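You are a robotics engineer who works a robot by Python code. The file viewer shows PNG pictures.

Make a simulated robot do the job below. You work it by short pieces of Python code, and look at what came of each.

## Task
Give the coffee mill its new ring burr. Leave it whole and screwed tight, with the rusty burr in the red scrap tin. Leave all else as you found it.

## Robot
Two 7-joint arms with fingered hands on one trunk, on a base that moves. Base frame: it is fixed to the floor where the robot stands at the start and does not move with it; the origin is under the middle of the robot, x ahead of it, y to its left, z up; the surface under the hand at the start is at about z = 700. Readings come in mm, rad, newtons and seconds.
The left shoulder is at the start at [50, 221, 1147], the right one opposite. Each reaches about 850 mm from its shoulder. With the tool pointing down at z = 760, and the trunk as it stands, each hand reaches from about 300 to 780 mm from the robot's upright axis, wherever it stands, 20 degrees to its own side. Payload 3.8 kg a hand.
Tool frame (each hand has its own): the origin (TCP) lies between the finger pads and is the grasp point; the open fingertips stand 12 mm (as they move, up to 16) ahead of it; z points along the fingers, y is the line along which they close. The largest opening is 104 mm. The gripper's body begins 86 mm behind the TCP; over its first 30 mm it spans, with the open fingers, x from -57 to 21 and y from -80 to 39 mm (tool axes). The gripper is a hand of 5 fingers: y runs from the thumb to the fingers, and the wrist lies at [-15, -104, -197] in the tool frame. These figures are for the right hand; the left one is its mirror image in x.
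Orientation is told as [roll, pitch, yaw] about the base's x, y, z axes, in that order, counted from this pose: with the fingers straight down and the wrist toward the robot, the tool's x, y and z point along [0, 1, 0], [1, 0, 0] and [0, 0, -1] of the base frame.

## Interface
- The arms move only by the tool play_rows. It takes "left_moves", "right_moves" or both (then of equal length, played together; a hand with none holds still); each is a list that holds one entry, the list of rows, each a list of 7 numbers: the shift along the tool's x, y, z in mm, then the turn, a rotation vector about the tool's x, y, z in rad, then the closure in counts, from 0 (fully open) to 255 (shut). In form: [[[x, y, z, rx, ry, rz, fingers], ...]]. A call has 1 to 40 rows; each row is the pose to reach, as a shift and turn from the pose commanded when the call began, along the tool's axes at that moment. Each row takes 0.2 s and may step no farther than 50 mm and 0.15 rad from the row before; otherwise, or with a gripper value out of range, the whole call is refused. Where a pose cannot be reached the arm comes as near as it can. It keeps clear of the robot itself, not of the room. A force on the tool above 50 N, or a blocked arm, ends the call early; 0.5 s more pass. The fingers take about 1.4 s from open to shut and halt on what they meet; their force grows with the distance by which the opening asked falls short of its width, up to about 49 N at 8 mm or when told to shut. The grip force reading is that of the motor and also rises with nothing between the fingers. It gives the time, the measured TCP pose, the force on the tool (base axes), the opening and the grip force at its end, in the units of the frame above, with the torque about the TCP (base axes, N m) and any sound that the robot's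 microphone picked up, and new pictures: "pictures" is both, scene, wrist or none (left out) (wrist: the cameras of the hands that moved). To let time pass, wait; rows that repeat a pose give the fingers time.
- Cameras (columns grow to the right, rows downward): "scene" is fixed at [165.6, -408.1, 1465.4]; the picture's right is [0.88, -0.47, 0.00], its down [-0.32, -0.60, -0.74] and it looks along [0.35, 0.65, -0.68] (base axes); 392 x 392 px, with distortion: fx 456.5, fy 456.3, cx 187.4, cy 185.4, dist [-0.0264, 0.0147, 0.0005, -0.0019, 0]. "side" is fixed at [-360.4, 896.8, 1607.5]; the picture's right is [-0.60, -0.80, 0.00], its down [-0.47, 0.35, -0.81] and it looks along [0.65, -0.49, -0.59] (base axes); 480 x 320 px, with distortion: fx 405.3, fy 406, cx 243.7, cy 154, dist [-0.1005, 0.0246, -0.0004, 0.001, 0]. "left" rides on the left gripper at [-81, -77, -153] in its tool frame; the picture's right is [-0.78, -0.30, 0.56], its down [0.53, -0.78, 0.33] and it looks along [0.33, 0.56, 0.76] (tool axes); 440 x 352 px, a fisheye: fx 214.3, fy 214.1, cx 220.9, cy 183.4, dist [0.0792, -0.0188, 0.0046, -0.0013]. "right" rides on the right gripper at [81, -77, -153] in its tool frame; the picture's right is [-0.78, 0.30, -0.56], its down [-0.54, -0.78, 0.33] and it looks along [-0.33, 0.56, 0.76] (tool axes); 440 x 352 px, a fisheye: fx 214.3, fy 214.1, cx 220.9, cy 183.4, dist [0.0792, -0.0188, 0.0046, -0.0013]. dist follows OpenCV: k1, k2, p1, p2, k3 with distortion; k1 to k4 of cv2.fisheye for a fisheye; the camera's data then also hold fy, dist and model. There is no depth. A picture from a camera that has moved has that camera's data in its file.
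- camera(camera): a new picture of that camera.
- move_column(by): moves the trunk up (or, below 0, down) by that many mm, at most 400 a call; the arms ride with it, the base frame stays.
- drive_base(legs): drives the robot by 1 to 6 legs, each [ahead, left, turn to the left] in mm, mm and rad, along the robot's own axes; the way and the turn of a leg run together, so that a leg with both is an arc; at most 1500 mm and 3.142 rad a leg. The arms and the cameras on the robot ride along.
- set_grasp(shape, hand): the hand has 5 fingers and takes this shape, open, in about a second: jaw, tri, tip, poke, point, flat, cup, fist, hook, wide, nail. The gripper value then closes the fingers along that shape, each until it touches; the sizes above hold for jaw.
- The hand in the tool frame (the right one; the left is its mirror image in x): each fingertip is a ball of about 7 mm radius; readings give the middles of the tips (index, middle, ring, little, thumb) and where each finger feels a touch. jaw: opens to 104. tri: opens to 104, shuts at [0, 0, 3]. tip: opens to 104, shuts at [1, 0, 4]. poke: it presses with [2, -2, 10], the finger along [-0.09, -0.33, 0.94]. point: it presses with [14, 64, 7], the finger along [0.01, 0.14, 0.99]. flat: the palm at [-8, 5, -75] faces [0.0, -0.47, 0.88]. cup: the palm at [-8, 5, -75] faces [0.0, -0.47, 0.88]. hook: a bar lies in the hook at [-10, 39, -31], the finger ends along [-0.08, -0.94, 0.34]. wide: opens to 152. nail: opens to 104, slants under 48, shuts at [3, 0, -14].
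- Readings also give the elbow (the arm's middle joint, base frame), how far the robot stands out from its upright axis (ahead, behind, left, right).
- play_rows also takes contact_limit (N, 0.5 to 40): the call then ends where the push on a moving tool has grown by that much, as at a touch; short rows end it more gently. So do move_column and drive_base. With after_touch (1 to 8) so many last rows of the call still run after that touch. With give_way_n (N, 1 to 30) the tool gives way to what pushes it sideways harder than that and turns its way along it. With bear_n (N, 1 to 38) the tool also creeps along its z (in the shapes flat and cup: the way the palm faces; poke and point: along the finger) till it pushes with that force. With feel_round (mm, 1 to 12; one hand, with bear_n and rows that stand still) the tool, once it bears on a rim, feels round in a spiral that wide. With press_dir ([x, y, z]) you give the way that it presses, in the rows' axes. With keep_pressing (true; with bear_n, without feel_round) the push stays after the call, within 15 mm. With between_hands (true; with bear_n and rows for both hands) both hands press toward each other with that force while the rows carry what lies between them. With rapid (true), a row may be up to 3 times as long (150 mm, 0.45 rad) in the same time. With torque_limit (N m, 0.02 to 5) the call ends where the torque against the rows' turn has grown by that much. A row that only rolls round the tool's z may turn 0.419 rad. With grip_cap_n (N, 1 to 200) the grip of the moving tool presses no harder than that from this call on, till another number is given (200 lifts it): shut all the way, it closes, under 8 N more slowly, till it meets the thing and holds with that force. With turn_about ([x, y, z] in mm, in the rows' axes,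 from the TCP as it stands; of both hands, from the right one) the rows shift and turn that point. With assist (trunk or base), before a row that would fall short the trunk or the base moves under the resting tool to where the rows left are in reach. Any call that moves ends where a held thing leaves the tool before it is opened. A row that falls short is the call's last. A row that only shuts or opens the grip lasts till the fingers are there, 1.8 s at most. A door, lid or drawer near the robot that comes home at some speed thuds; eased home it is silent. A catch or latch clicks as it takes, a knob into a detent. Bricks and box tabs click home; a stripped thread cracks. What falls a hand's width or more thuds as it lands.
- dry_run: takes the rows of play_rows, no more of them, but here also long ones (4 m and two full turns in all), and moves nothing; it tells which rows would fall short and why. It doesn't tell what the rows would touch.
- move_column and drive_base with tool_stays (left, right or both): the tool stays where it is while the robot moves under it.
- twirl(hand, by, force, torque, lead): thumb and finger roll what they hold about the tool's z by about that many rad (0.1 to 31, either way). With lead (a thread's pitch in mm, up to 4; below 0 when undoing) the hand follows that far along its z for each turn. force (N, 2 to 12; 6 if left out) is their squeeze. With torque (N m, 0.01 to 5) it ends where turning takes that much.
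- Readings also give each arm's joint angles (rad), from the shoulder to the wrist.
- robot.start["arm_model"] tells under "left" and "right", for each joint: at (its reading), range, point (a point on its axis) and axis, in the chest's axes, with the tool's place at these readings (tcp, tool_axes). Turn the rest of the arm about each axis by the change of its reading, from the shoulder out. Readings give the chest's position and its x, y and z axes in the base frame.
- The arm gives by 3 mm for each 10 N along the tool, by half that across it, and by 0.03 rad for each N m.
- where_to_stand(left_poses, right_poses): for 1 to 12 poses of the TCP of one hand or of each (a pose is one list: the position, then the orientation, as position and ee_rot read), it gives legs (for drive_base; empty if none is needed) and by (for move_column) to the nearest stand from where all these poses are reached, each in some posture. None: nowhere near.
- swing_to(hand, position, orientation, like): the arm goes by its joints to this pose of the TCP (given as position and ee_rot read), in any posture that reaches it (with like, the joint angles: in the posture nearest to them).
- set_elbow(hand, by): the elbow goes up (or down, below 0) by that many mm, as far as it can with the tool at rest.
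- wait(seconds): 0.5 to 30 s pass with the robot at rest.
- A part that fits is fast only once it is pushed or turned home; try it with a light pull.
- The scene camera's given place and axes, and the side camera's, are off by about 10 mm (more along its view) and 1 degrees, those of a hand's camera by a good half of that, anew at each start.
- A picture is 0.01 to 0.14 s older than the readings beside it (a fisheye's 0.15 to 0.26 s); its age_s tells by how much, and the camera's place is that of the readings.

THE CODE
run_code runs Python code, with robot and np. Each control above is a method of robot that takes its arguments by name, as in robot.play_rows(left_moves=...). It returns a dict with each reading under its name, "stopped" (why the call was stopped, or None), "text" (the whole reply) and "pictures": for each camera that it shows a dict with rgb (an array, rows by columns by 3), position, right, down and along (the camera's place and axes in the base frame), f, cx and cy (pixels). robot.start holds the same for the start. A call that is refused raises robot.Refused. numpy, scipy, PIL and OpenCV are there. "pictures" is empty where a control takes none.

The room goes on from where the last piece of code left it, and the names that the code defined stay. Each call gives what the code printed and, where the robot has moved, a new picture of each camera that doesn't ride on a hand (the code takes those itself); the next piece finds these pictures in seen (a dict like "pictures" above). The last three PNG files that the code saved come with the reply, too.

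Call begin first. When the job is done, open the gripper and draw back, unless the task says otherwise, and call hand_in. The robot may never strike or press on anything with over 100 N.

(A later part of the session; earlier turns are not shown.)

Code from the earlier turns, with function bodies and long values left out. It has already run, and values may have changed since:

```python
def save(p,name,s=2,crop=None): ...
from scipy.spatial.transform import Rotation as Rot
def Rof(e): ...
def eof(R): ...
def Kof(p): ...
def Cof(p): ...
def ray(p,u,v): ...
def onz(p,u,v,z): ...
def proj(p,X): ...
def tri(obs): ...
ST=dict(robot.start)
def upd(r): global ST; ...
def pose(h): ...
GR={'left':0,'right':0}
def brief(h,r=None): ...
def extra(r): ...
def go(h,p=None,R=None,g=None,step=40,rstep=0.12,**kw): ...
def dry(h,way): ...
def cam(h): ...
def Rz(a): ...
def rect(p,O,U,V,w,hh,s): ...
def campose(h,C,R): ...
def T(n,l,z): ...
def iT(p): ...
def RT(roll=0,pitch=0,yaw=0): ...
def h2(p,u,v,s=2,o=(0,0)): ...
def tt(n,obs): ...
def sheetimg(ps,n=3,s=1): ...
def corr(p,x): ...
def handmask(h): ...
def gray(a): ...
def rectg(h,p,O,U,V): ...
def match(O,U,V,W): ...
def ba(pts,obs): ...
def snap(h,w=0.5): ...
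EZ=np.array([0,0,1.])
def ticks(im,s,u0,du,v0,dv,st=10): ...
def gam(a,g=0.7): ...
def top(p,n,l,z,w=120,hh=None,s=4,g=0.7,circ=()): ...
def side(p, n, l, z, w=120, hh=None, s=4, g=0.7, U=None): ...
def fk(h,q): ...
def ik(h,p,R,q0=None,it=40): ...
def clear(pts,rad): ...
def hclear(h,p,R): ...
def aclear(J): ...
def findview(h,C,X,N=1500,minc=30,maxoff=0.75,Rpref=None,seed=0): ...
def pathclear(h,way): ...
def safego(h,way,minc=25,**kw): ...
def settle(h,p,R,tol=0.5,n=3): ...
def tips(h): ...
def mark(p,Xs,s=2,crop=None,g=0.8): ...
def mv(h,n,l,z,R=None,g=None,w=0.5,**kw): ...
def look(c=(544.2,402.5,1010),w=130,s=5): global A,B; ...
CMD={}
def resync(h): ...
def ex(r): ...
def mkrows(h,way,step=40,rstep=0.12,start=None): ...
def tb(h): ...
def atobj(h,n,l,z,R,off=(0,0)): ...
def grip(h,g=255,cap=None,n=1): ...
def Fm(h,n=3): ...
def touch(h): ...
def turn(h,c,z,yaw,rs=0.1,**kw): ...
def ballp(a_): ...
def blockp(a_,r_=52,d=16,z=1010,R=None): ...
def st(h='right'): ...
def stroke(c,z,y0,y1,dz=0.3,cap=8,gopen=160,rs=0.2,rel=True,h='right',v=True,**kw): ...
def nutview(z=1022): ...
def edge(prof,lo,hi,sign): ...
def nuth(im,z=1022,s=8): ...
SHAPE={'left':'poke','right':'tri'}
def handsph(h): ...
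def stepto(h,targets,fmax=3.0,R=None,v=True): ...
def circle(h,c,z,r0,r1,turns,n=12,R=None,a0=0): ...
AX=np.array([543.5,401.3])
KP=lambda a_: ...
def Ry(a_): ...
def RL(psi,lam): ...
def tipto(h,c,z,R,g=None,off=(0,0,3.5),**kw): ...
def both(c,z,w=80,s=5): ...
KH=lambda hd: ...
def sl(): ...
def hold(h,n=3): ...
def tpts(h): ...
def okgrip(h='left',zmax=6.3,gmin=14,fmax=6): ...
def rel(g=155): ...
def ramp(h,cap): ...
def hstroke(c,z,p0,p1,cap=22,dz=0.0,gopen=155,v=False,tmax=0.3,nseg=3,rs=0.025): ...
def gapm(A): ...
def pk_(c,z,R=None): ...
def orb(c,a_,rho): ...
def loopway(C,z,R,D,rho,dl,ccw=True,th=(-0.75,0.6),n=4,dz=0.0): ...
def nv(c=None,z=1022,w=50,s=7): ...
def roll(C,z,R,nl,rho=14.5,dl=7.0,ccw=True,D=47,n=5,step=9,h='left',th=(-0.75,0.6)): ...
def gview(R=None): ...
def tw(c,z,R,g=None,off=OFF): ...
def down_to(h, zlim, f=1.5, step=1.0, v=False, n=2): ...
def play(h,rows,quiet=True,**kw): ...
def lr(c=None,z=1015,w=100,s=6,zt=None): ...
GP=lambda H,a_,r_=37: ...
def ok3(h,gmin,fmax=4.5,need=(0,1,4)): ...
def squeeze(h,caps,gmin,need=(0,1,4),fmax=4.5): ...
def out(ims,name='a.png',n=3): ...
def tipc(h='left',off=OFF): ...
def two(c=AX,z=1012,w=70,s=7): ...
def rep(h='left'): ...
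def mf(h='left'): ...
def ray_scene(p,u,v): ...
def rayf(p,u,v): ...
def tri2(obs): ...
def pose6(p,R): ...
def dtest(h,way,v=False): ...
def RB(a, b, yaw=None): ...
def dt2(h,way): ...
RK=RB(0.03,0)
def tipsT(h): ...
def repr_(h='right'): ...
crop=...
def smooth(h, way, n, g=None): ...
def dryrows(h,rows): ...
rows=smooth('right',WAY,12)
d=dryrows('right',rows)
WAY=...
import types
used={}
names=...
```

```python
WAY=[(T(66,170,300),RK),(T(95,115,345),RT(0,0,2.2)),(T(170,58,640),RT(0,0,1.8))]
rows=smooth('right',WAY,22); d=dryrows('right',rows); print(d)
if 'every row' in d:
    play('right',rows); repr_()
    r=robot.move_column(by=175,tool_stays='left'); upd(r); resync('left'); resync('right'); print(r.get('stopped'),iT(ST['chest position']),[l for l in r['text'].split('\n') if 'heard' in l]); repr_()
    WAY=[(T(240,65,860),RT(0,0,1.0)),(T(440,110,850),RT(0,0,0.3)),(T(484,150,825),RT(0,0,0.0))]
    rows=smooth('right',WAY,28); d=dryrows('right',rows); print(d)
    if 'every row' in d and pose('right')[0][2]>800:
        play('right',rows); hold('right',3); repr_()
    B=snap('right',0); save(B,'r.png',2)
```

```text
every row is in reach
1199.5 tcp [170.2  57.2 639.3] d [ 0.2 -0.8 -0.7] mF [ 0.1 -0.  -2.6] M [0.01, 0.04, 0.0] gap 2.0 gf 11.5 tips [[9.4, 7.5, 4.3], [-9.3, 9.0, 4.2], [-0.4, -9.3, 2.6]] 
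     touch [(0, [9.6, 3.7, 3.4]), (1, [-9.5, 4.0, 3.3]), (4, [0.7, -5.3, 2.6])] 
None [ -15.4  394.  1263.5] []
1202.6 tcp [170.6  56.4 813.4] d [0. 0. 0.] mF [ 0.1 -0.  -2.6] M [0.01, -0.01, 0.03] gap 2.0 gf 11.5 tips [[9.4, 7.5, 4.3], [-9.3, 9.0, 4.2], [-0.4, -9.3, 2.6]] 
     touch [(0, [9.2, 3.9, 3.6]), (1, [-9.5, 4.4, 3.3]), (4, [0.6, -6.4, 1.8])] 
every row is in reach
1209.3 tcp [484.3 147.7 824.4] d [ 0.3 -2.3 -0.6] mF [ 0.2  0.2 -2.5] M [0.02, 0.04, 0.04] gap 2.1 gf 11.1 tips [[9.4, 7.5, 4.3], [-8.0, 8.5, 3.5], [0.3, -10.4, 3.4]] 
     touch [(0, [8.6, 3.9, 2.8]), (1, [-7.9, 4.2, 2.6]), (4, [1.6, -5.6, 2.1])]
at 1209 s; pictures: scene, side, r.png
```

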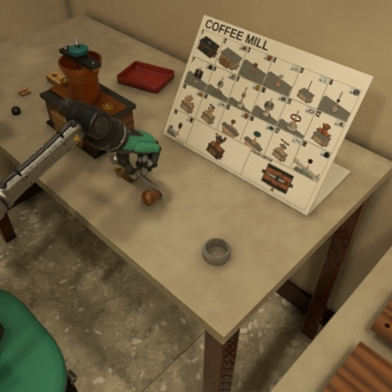

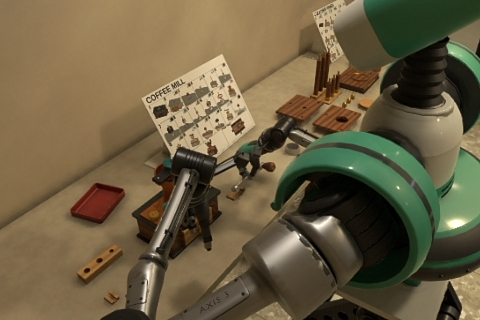

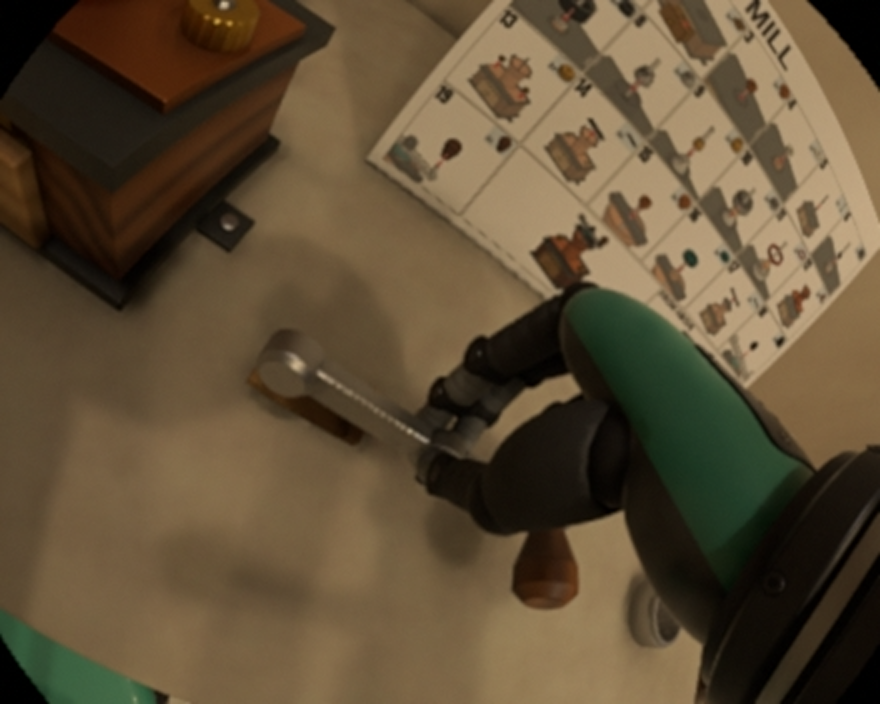

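```python
play('right',smooth('right',[(T(550,150,825),RT(0,0,0))],8)); hold('right',2); repr_()
r=safego('left',[(T(380,430,930),RT(0,0,-0.7),100),(T(400,340,860),RT(0,0,-0.9),100)],minc=15); hold('left',1)
A=snap('left'); B=snap('right',0)
out([top(B,494.5,203.5,786.5,90,70,8),top(A,494.5,203.5,786.5,90,70,8)],n=2); save(A,'l.png',2); print(iT(A['position']),iT(B['position']))
```

```text
1211.8 tcp [550.6 149.4 824.4] d [ 0.6 -0.6 -0.6] mF [-0.1  0.1 -2.7] M [-0.02, 0.02, 0.01] gap 2.1 gf 10.5 tips [[9.4, 7.5, 4.3], [-8.0, 8.5, 3.5], [0.3, -10.4, 3.4]] 
     touch [(0, [9.0, 4.1, 2.6]), (1, [-8.9, 4.1, 3.2]), (4, [1.9, -6.0, 2.3])] 
clear hand -4 base arm 104 hop ikerr 0.0
NOT MOVED
[ 276.6  476.2 1147.2] [478.1 235.1 972.1]
at 1213 s; pictures: scene, side, a.png, l.png
```

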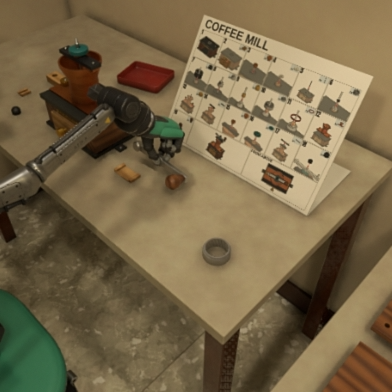

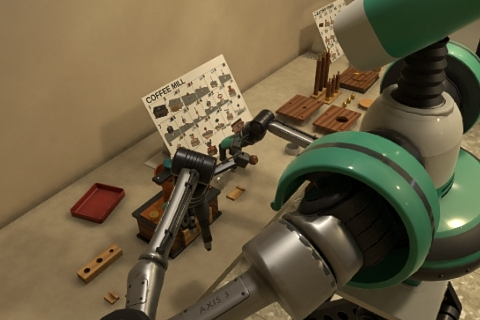

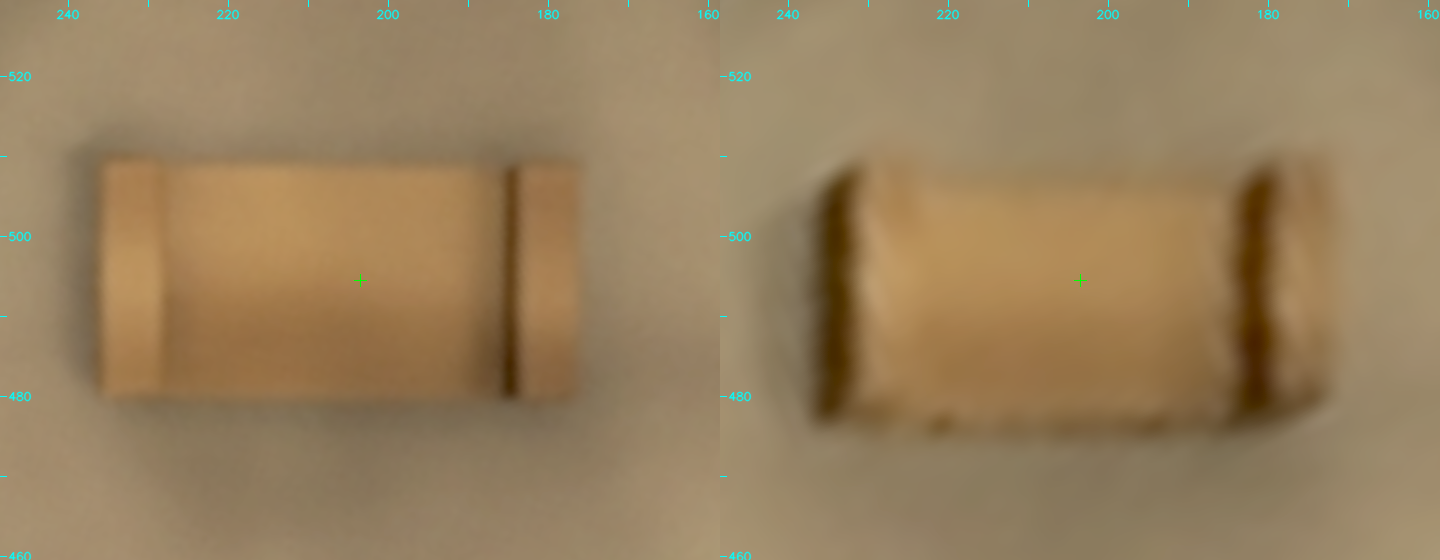

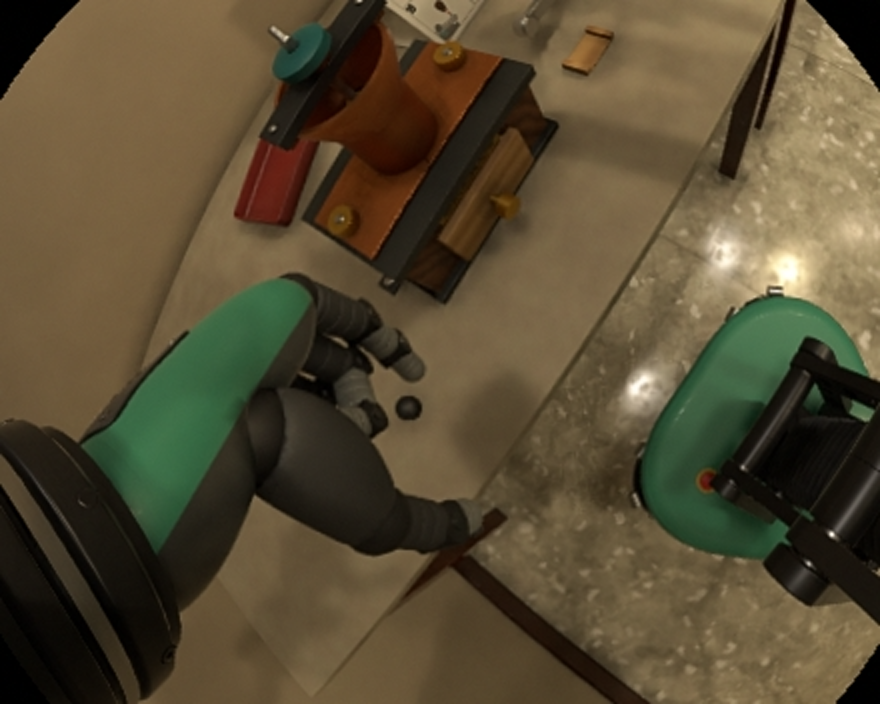

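```python
play('right',smooth('right',[(T(487,202,825),RT(0,0,0)),(T(487,202,806),RT(0,0,0))],14)); hold('right',2); repr_()
down_to('right',792,f=1.6,step=1.0,v=True); repr_()
B=snap('right',0); A=snap('left',0); save(B,'r.png',2); out([top(B,487,203,790,200,100,5),top(A,487,203,790,200,100,5)],n=1)
```

```text
1216.3 tcp [486.4 200.9 806.1] d [-0.6 -1.1  0.1] mF [ 0.1  0.3 -2.6] M [0.01, 0.01, -0.02] gap 1.8 gf 11.0 tips [[9.8, 9.3, 5.5], [-9.5, 8.8, 3.4], [0.0, -9.3, 3.3]] 
     touch [(0, [8.5, 4.1, 4.5]), (1, [-8.6, 4.0, 2.5]), (4, [1.2, -6.4, 2.4])] 
805.0 [ 0.1  0.4 -2.1]
804.0 [ 0.3 -0.6 -2.6]
803.0 [ 0.7 -0.  -2.7]
802.0 [-0.2  0.3 -2.3]
801.0 [-0.3 -0.5 -0.8]
touch at cmd z 801.0 meas 803.3 [-0.3 -0.5 -0.8] F0 -3.2
1220.8 tcp [487.3 200.2 803.3] d [ 0.3 -1.8  2.3] mF [-0.6  0.  -0.2] M [0.0, -0.03, 0.0] gap 3.4 gf 10.9 tips [[8.9, 8.6, 3.5], [-9.0, 9.2, 3.9], [0.0, -9.3, 3.3]] 
     touch [(0, [8.3, 3.5, 2.7]), (1, [-8.6, 4.5, 3.0]), (4, [-0.2, -6.3, 1.9])]
at 1221 s; pictures: scene, side, r.png, a.png
```

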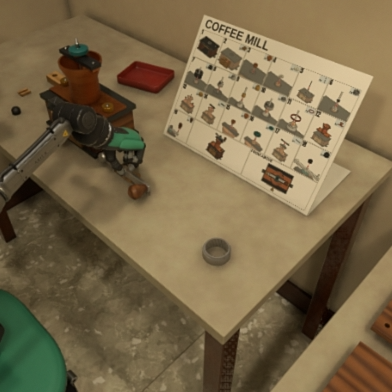

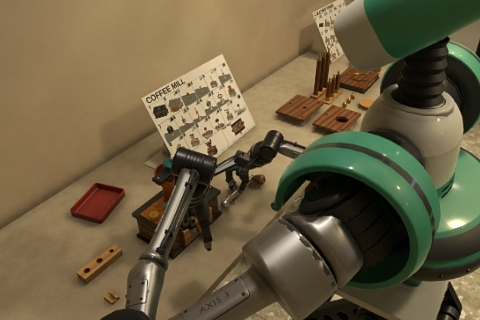

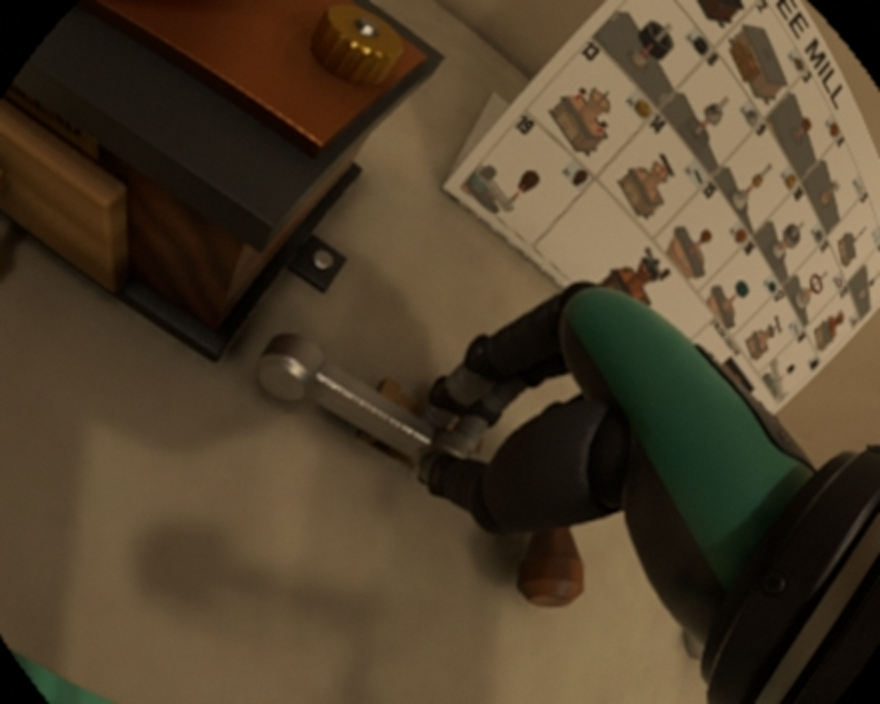

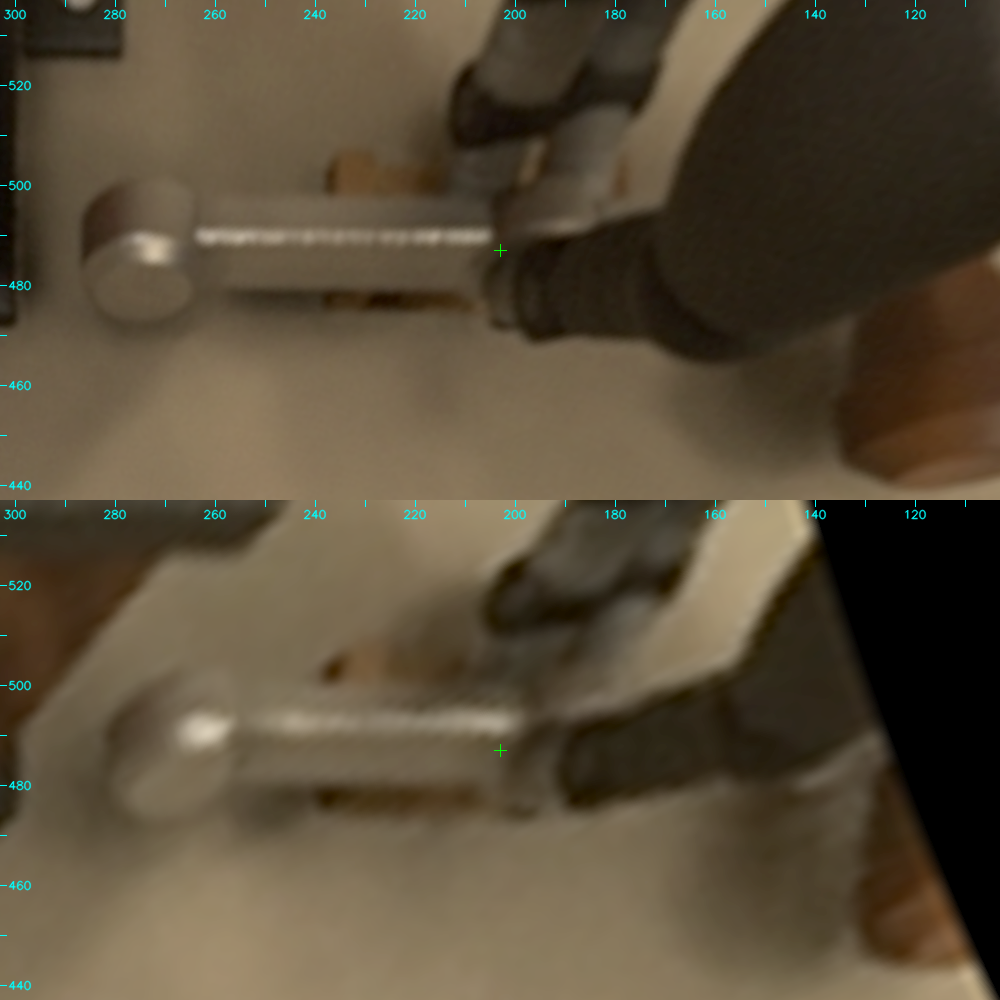

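```python
p_,R_=CMD['right']
play('right',[[0,0,0,0,0,0,255]]*2,grip_cap_n=4)
for g in (222,205,180): play('right',[[0,0,0,0,0,0,g]]); 
hold('right',2); repr_()
go('right',p_+EZ*35,R_,None,step=6); hold('right',1)
go('right',T(520,160,850),RT(0,0,0),None,step=15); hold('right',1); repr_()
B=snap('right'); A=snap('left',0); save(B,'r.png',2); out([top(B,487,203,800,220,110,5),top(A,487,203,800,220,110,5)],n=1); print(iT(B['position']))
```

```text
1225.1 tcp [486.8 199.9 801.2] d [-0.2 -2.1  0.2] mF [-0.2 -0.5  0.1] M [0.02, 0.0, -0.02] gap 31.6 gf 0.1 tips [[9.1, 21.9, 3.7], [-8.8, 22.1, 3.8], [0.7, -23.3, 3.4]] 
     touch [] 
1228.4 tcp [521.  158.1 850.3] d [ 1.  -1.9  0.3] mF [ 0.2 -0.8 -0.2] M [0.02, -0.01, 0.0] gap 31.6 gf 0.0 tips [[9.1, 21.9, 3.7], [-8.8, 22.1, 3.8], [0.7, -23.3, 3.4]] 
     touch [] 
[446.7 243.8 997.7]
at 1229 s; pictures: scene, side, r.png, a.png
```

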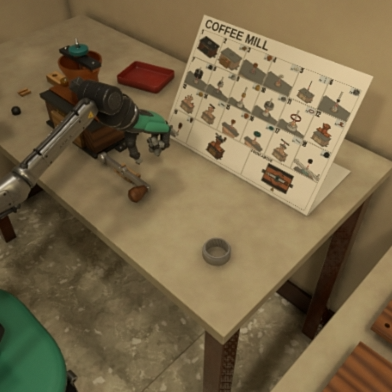

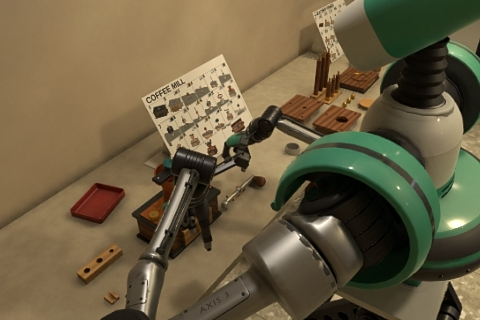

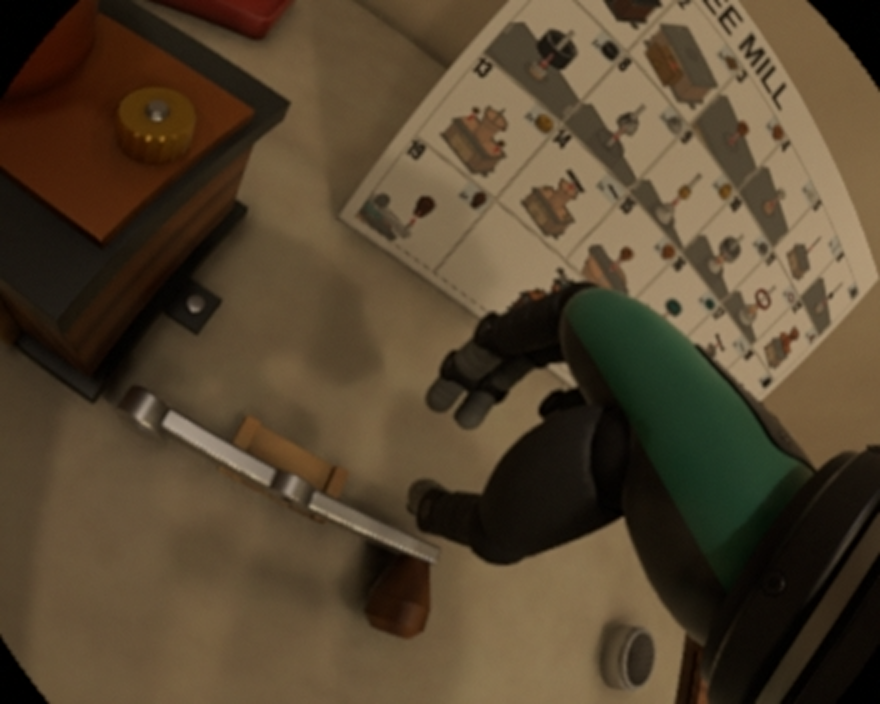

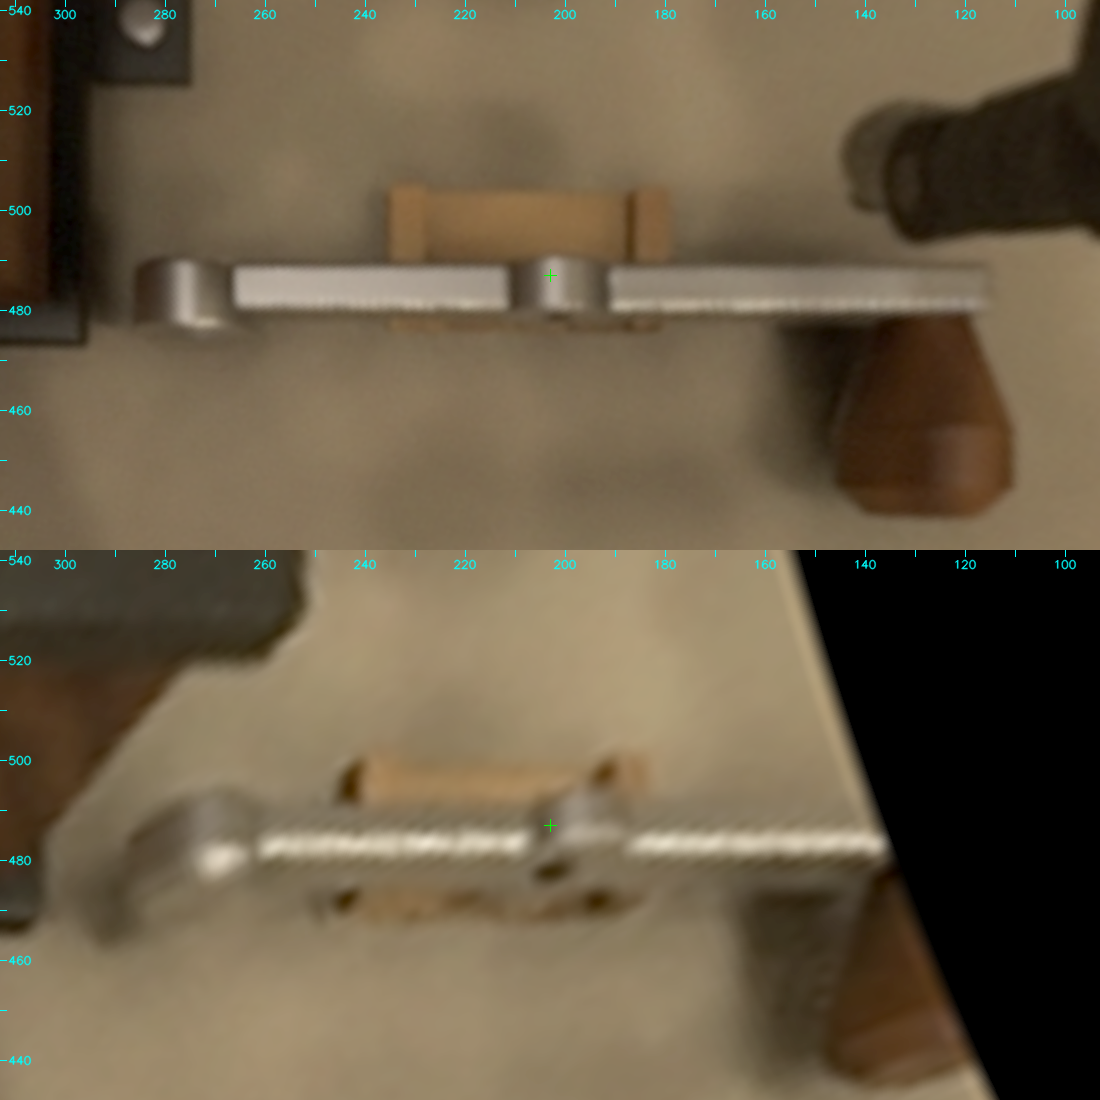

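```python
r=robot.set_grasp(shape='tip',hand='right'); upd(r); resync('right'); GR['right']=0; SHAPE['right']='tip'
KN=np.array([450.5,126.0]); RY=RT(0,0,1.57)
play('right',smooth('right',[(T(*KN,850),RY)],16,g=130)); 
go('right',T(*KN,812),RY,130,step=8); hold('right',2); repr_()
go('right',T(*KN,798),RY,130,step=4); hold('right',2); repr_()
B=snap('right',0); out([top(B,*KN,795,100,100,6)]); print([tipsT('right')[i] for i in (0,4)])
```

```text
1235.4 tcp [449.1 127.5 812.7] d [-1.4  1.5  0.7] mF [ 0.3 -0.2 -0.1] M [0.02, 0.01, -0.06] gap 50.6 gf 0.0 tips [[-0.5, 33.2, 4.8], [-9.3, -4.3, -46.4], [0.3, -32.6, 3.3]] 
     touch [] 
1237.0 tcp [451.4 128.7 798.3] d [0.9 2.7 0.3] mF [-0.3  0.3 -0.3] M [0.01, 0.0, 0.02] gap 50.6 gf 0.1 tips [[-0.5, 33.2, 4.8], [-9.3, -4.3, -46.4], [0.3, -32.6, 3.3]] 
     touch [] 
[array([452.1, 162. , 793.8]), array([450.9,  96.2, 794.7])]
at 1237 s; pictures: scene, side, a.png
```

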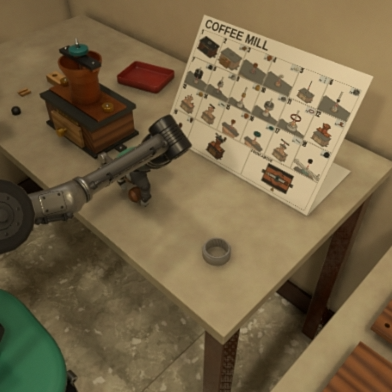

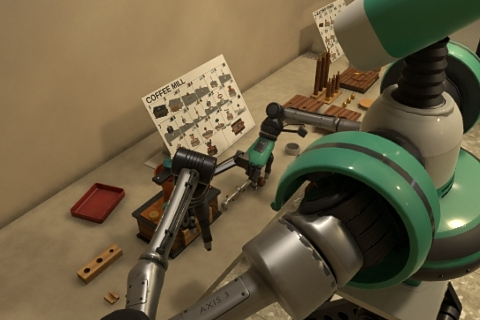

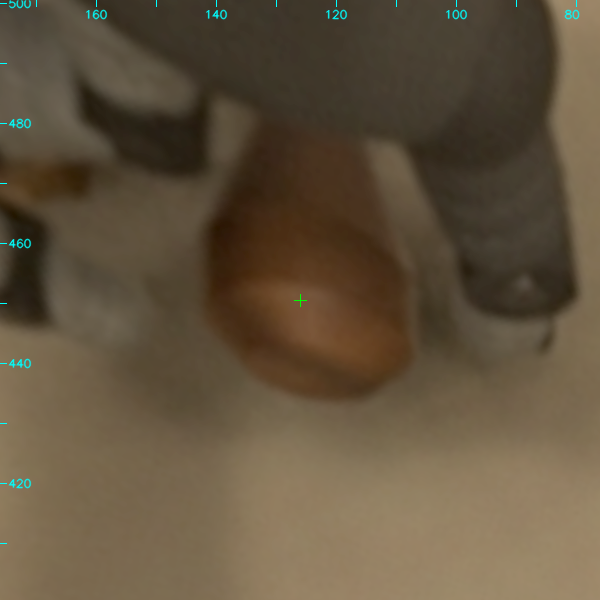

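```python
KN=np.array([451.5,125.0])
go('right',T(*KN,797.5),RY,130,step=4)
play('right',[[0,0,0,0,0,0,165]],grip_cap_n=4); play('right',[[0,0,0,0,0,0,255]],grip_cap_n=4); hold('right',3); repr_()
t=tpts('right')
if t[0] is not None and t[4] is not None:
    piv=np.array([KN[0]+40,792.5]); rr=40.8
    def kp(a): return T(piv[0]-rr*np.cos(a),KN[1],piv[1]+rr*np.sin(a)+3.0)
    ims=[]
    for seg in (np.linspace(0.2,0.8,7),np.linspace(0.9,1.4,6),np.linspace(1.5,1.74,4)):
        play('right',mkrows('right',[(kp(a),RY,None) for a in seg],step=4)); hold('right',2); repr_()
        A=snap('left',0); ims.append(top(A,487,203,800,220,110,4))
        t=tpts('right')
        if t[0] is None or t[4] is None or np.linalg.norm(mf('right'))>5: break
    B=snap('right',0); save(B,'r.png',2); out(ims,n=1)
```

```text
1240.4 tcp [451.6 124.6 799.1] d [ 0.1 -0.4  1.6] mF [ 0.2 -0.6  0.1] M [-0.04, 0.01, -0.05] gap 28.0 gf 4.8 tips [[0.4, 20.9, 4.3], [-7.8, -2.7, -55.2], [0.0, -21.6, 3.1]] 
     touch [(0, [-0.1, 16.2, 2.5]), (4, [-0.1, -15.7, 2.0])] 
1244.2 tcp [462.  127.8 825.7] d [-1.   2.8  0.9] mF [0.1 0.3 0. ] M [-0.02, 0.01, -0.03] gap 26.8 gf 2.3 tips [[0.4, 20.9, 4.3], [-8.5, -3.7, -53.5], [0.1, -20.8, 3.6]] 
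     touch [(0, [0.2, 15.5, 2.9]), (4, [-1.1, -15.6, 2.5])] 
   >> stopped in row 11 (right hand): the held thing left the tool; the commanded pose is now the measured one
1247.6 tcp [478.4 125.8 834.2] d [-0.1 -0.3  0. ] mF [-0.3  0.   0. ] M [-0.02, -0.01, -0.05] gap 2.7 gf 0.1 tips [[1.0, 9.5, 5.4], [-9.4, -4.1, -47.2], [0.0, -8.6, 3.0]] 
     touch [(4, [-6.1, -5.8, 3.7])]
at 1248 s; pictures: scene, side, r.png, a.png
```

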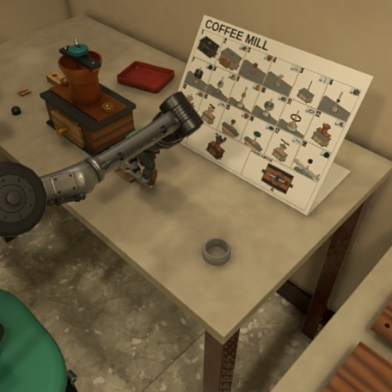

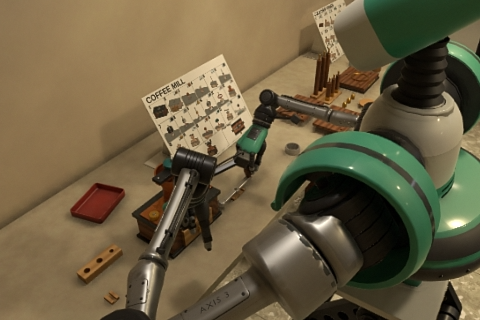

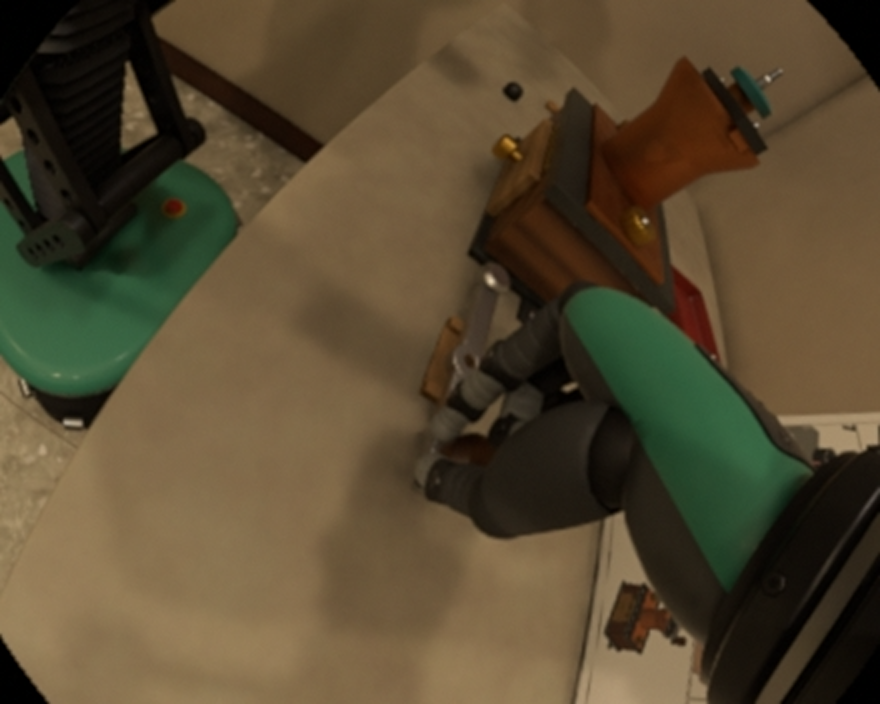

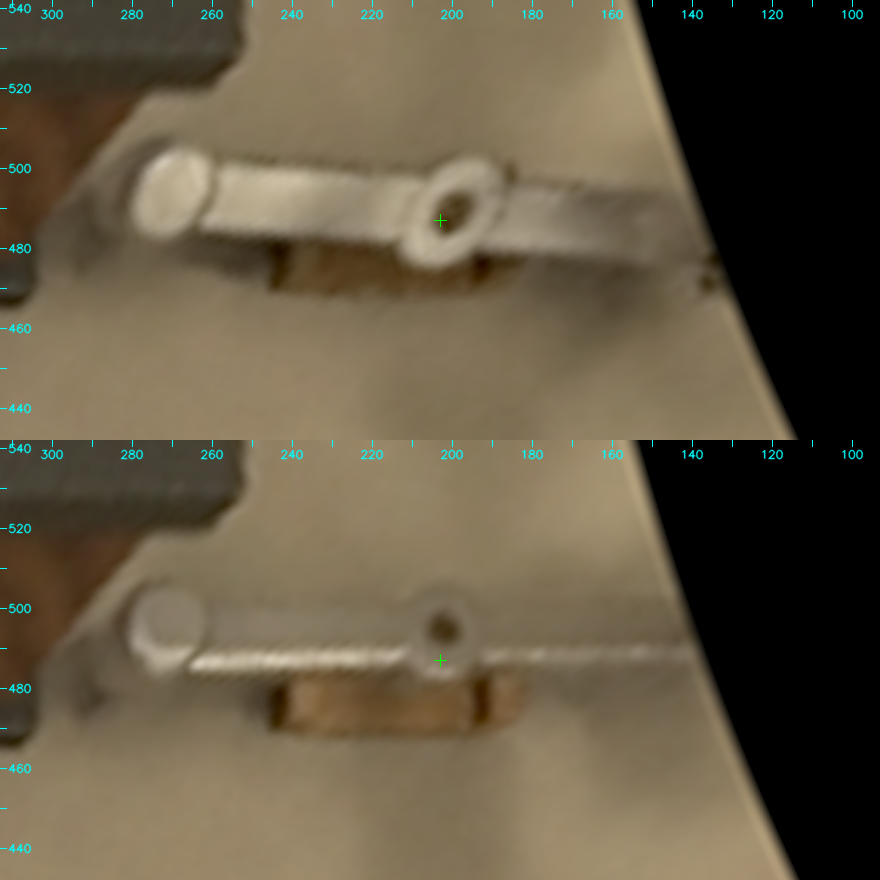

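```python
resync('right')
go('right',T(465,126,842),RY,None,step=5); go('right',T(465,126,880),RY,150,step=10)
play('right',smooth('right',[(T(545,150,875),RT(0,0,0.2))],14)); hold('right',1); repr_()
B=snap('right'); save(B,'r.png',2); out([top(B,495,203,802.5,220,110,5)],n=1); print(iT(B['position']))
```

```text
1253.6 tcp [543.6 149.7 875.2] d [-1.4 -0.3  0.2] mF [-0.4  0.3  0.3] M [0.03, 0.02, -0.01] gap 42.2 gf 0.1 tips [[0.3, 28.4, 4.3], [-8.8, -4.0, -47.0], [-0.4, -29.0, 2.6]] 
     touch [] 
[ 453.8  218.5 1023.6]
at 1254 s; pictures: scene, side, r.png, a.png
```

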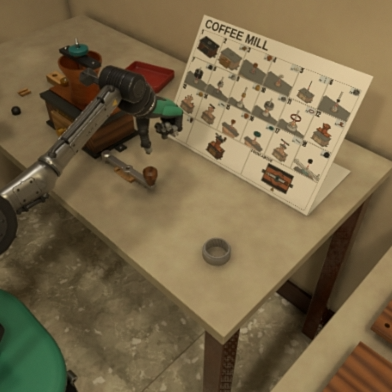

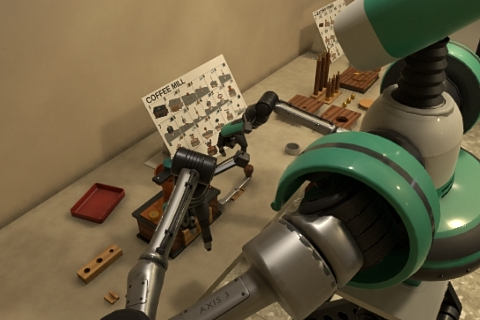

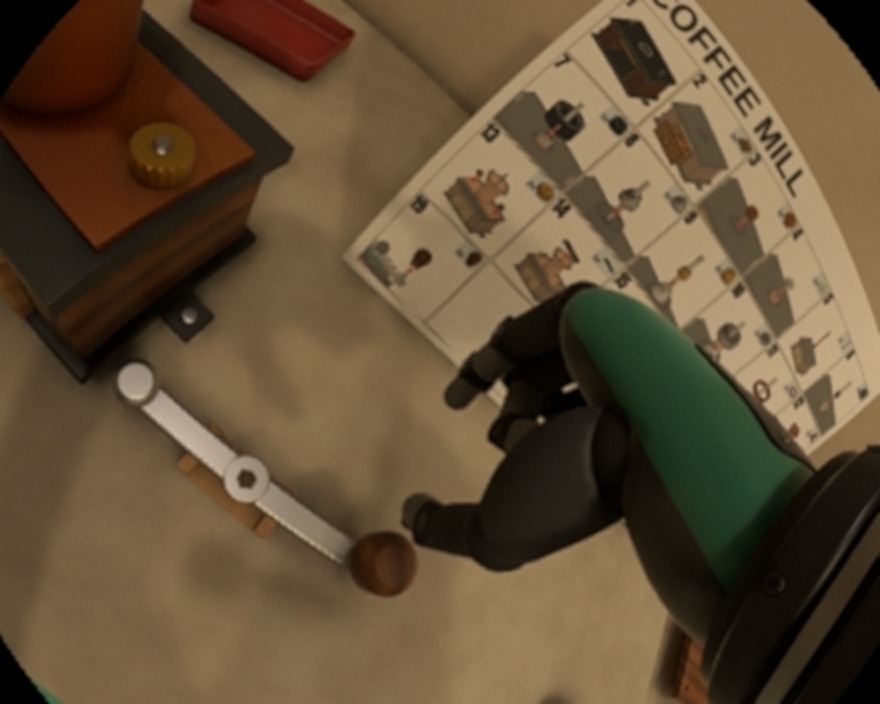

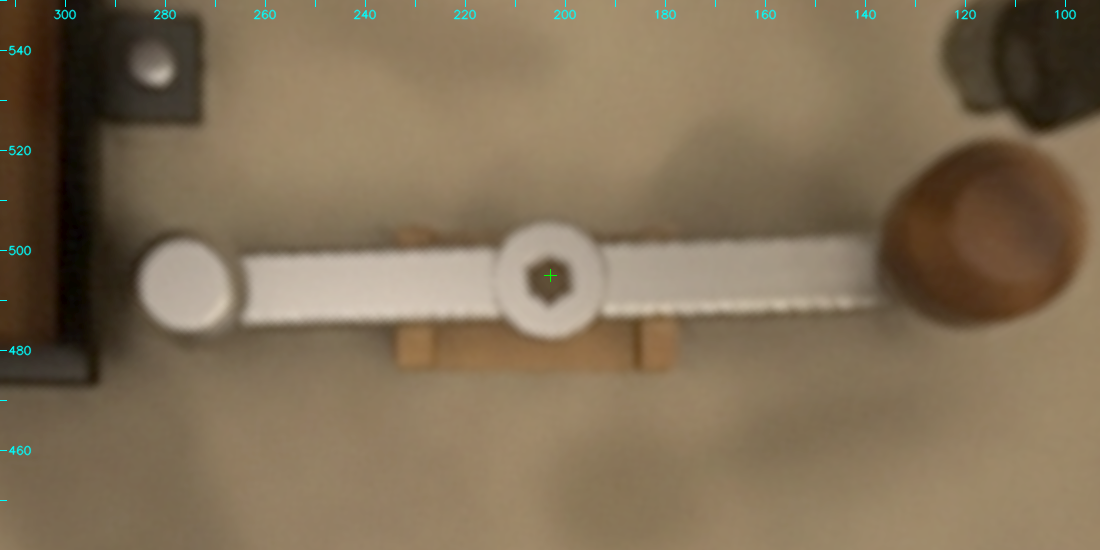

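```python
CRANK=dict(hub=(494.0,203.3),head=0.025,top=802.5)
r=robot.set_grasp(shape='tri',hand='left'); upd(r); resync('left'); GR['left']=0; SHAPE['left']='tri'
RL0=RT(0,0,-0.2)
way=[(T(400,500,1080),RT(0,0.1,-0.3),90),(T(543.5,402,1075),RL0,90)]
r=safego('left',way,minc=10); hold('left',1)
go('left',T(543.5,402,1020),RL0,90,step=10); hold('left',2); repr_('left')
A=snap('left'); out([top(A,*AX,1002,110,110,6,circ=(22,))]); save(A,'l.png',2); print([tipsT('left')[i] for i in (0,1,4)], ST['left_joint angles'])
```

```text
clear hand 32 crank arm 199 crank ikerr 0.0
1260.1 tcp [ 543.8  403.5 1021.2] d [0.3 1.5 1.2] mF [ 0.3 -0.3  0.3] M [0.0, 0.01, -0.02] gap 66.4 gf 0.0 tips [[-9.3, 41.0, 4.4], [8.6, 40.6, 3.7], [0.0, -41.1, 2.7]] 
     touch [] 
[array([ 582.2,  386.4, 1016.8]), array([ 585.4,  404. , 1017.5]), array([ 503.6,  411.8, 1018.5])] [1.143, 0.431, -1.147, 1.676, 0.661, -1.398, 0.885]
at 1261 s; pictures: scene, side, a.png, l.png
```

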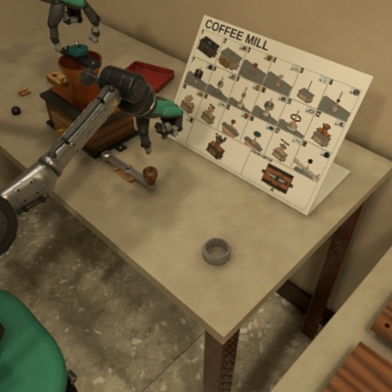

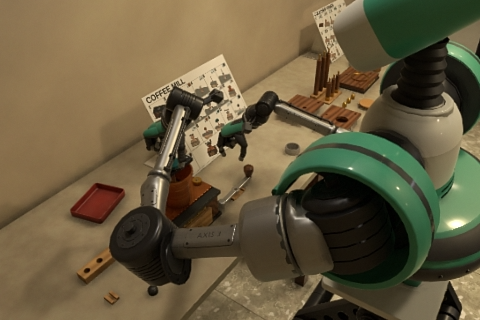

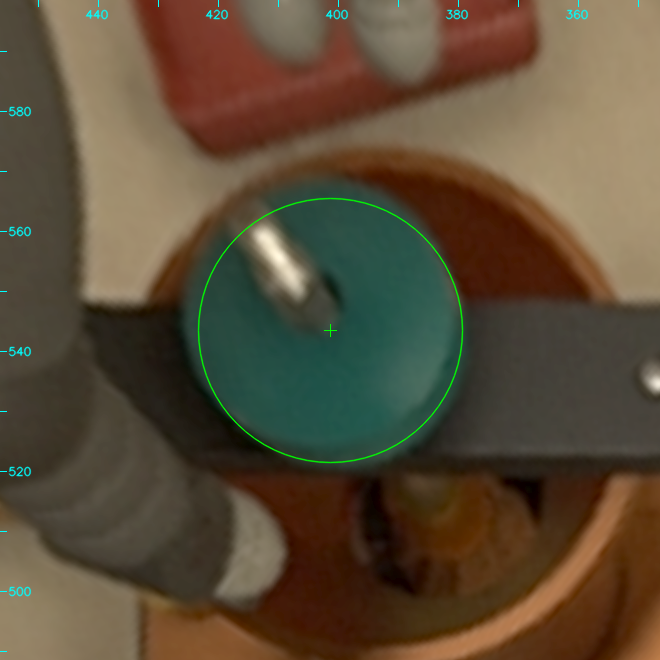

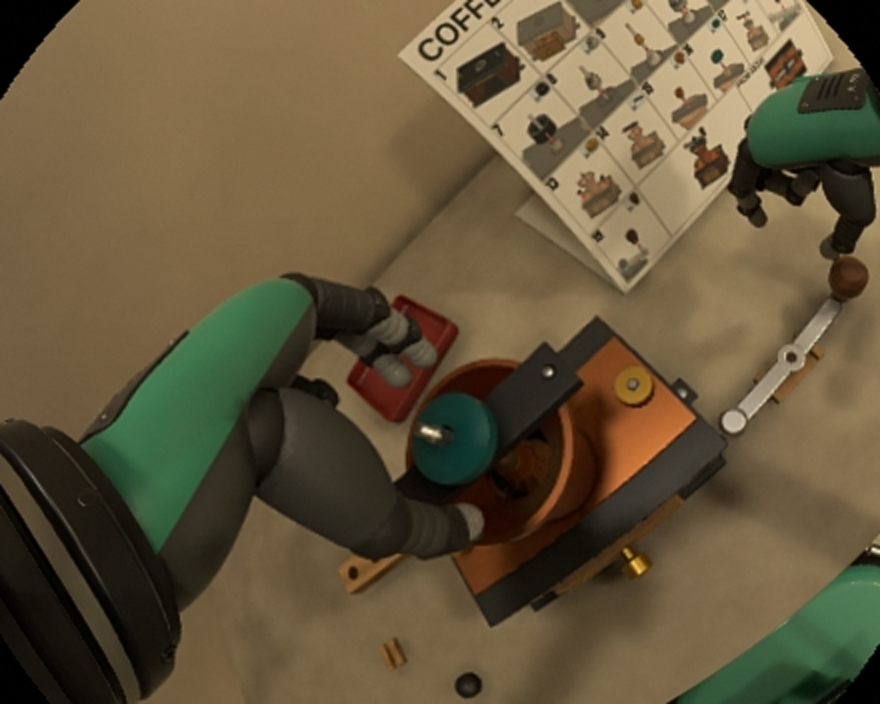

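```python
def grip3(h,gpre,caps=(5,8,11),fmax=4.5,need=(0,1,4)):
    if gpre is not None: play(h,[[0,0,0,0,0,0,gpre]],grip_cap_n=caps[0])
    for i,c in enumerate(caps):
        play(h,[[0,0,0,0,0,0,255]]*(1 if i==0 else 3),grip_cap_n=c); hold(h,3)
        t=tpts(h); ok=all(t[k] is not None for k in need) and np.linalg.norm(mf(h))<fmax and not ST.get('stopped')
        if not ok: hold(h,3); t=tpts(h); ok=all(t[k] is not None for k in need) and np.linalg.norm(mf(h))<fmax and not ST.get('stopped')
        if not ok or i==len(caps)-1: repr_(h)
        if not ok: print('GRIP NOT OK'); return False
    return True
TC=np.array([545.3,401.8])
go('left',T(*TC,1000),RL0,100,step=4); hold('left',3); repr_('left')
if np.linalg.norm(mf('left'))<2 and grip3('left',125,(5,9)):
    go('left',T(*TC,1006),RL0,None,step=2); hold('left',3); repr_('left')
A=snap('left',0); out([crop(A,(150,140,300,290),4)])
```

```text
1262.8 tcp [ 545.2  403.  1002.4] d [-0.1  1.2  2.4] mF [-0.   0.2 -0.1] M [0.01, -0.01, -0.04] gap 62.6 gf 0.1 tips [[-7.2, 39.3, 4.0], [9.8, 38.3, 3.7], [-0.1, -38.5, 3.0]] 
     touch [] 
1267.3 tcp [ 545.2  402.9 1002.4] d [-0.1  1.1  2.4] mF [ 0.2 -0.2  0.3] M [0.03, 0.01, -0.02] gap 36.7 gf 9.1 tips [[-9.1, 24.9, 4.0], [8.4, 24.6, 4.4], [-0.1, -27.0, 2.8]] 
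     touch [(0, [-5.9, 21.1, 3.6]), (1, [6.2, 20.0, 4.6]), (4, [0.0, -23.1, 3.2])] 
1269.0 tcp [ 544.   403.8 1006. ] d [-1.3  2.   0. ] mF [-0.2  0.4 -0. ] M [0.01, -0.03, -0.01] gap 36.7 gf 9.6 tips [[-9.1, 24.9, 4.0], [8.4, 24.6, 4.4], [-0.1, -27.0, 2.8]] 
     touch [(0, [-6.2, 20.9, 3.9]), (1, [6.5, 19.7, 4.1]), (4, [0.4, -21.4, 3.5])]
at 1269 s; pictures: scene, side, a.png
```

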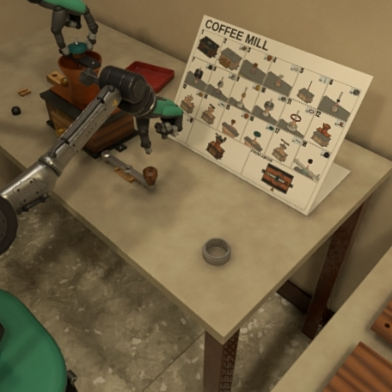

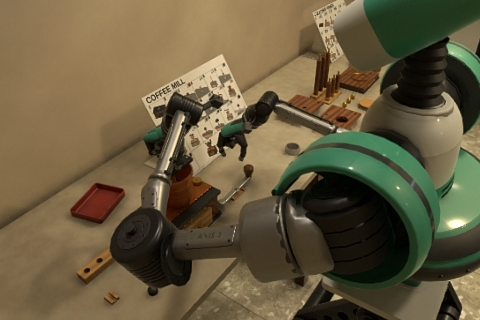

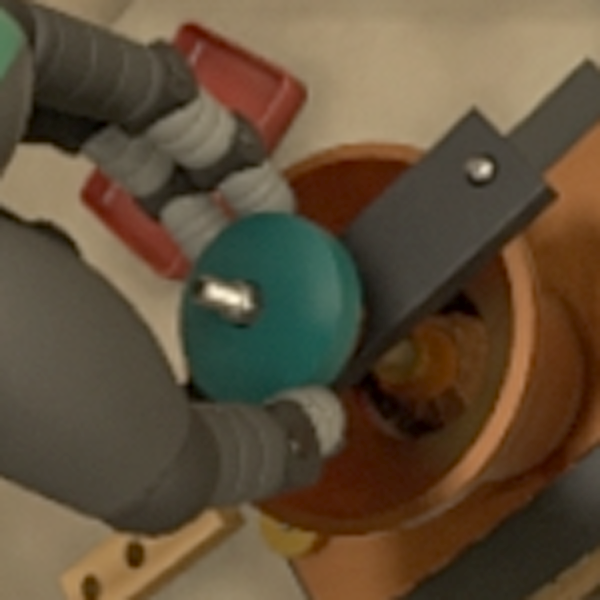

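```python
ok=True
for z in (1016,1028,1048):
    go('left',T(545,401,z),RL0,None,step=4); hold('left',3); print(z,mf('left'),tpts('left')[4])
    if mf('left')[2]<-1.8 or tpts('left')[4] is None: ok=False; break
if ok:
    A=snap('left',0); im0=crop(A,(150,140,300,290),4)
    rows=smooth('left',[(T(560,560,1040),RL0),(T(615,670,900),RL0),(T(615,670,830),RL0)],24); d=dryrows('left',rows); print(d)
    if 'every row' in d: play('left',rows); hold('left',3); repr_('left')
    A=snap('left',0); out([im0,top(A,615,650,800.5,150,150,4)]); save(A,'l.png',2)
```

```text
1016 [-0.   0.  -0.1] [0.0, -21.9, 2.3]
1028 [-0.1 -0.2 -0.5] [0.0, -22.2, 3.1]
1048 [-0.  -0.4 -0.3] [0.1, -21.8, 3.0]
every row is in reach
1280.0 tcp [615.7 672.4 830.5] d [0.7 2.4 0.5] mF [-0.1  0.1 -0.2] M [0.02, 0.01, 0.02] gap 36.6 gf 9.5 tips [[-9.3, 24.7, 4.1], [8.4, 24.6, 4.4], [-0.3, -26.7, 2.4]] 
     touch [(0, [-6.9, 21.2, 4.4]), (1, [7.0, 20.1, 4.4]), (4, [-0.1, -21.7, 3.0])]
at 1280 s; pictures: scene, side, a.png, l.png
```

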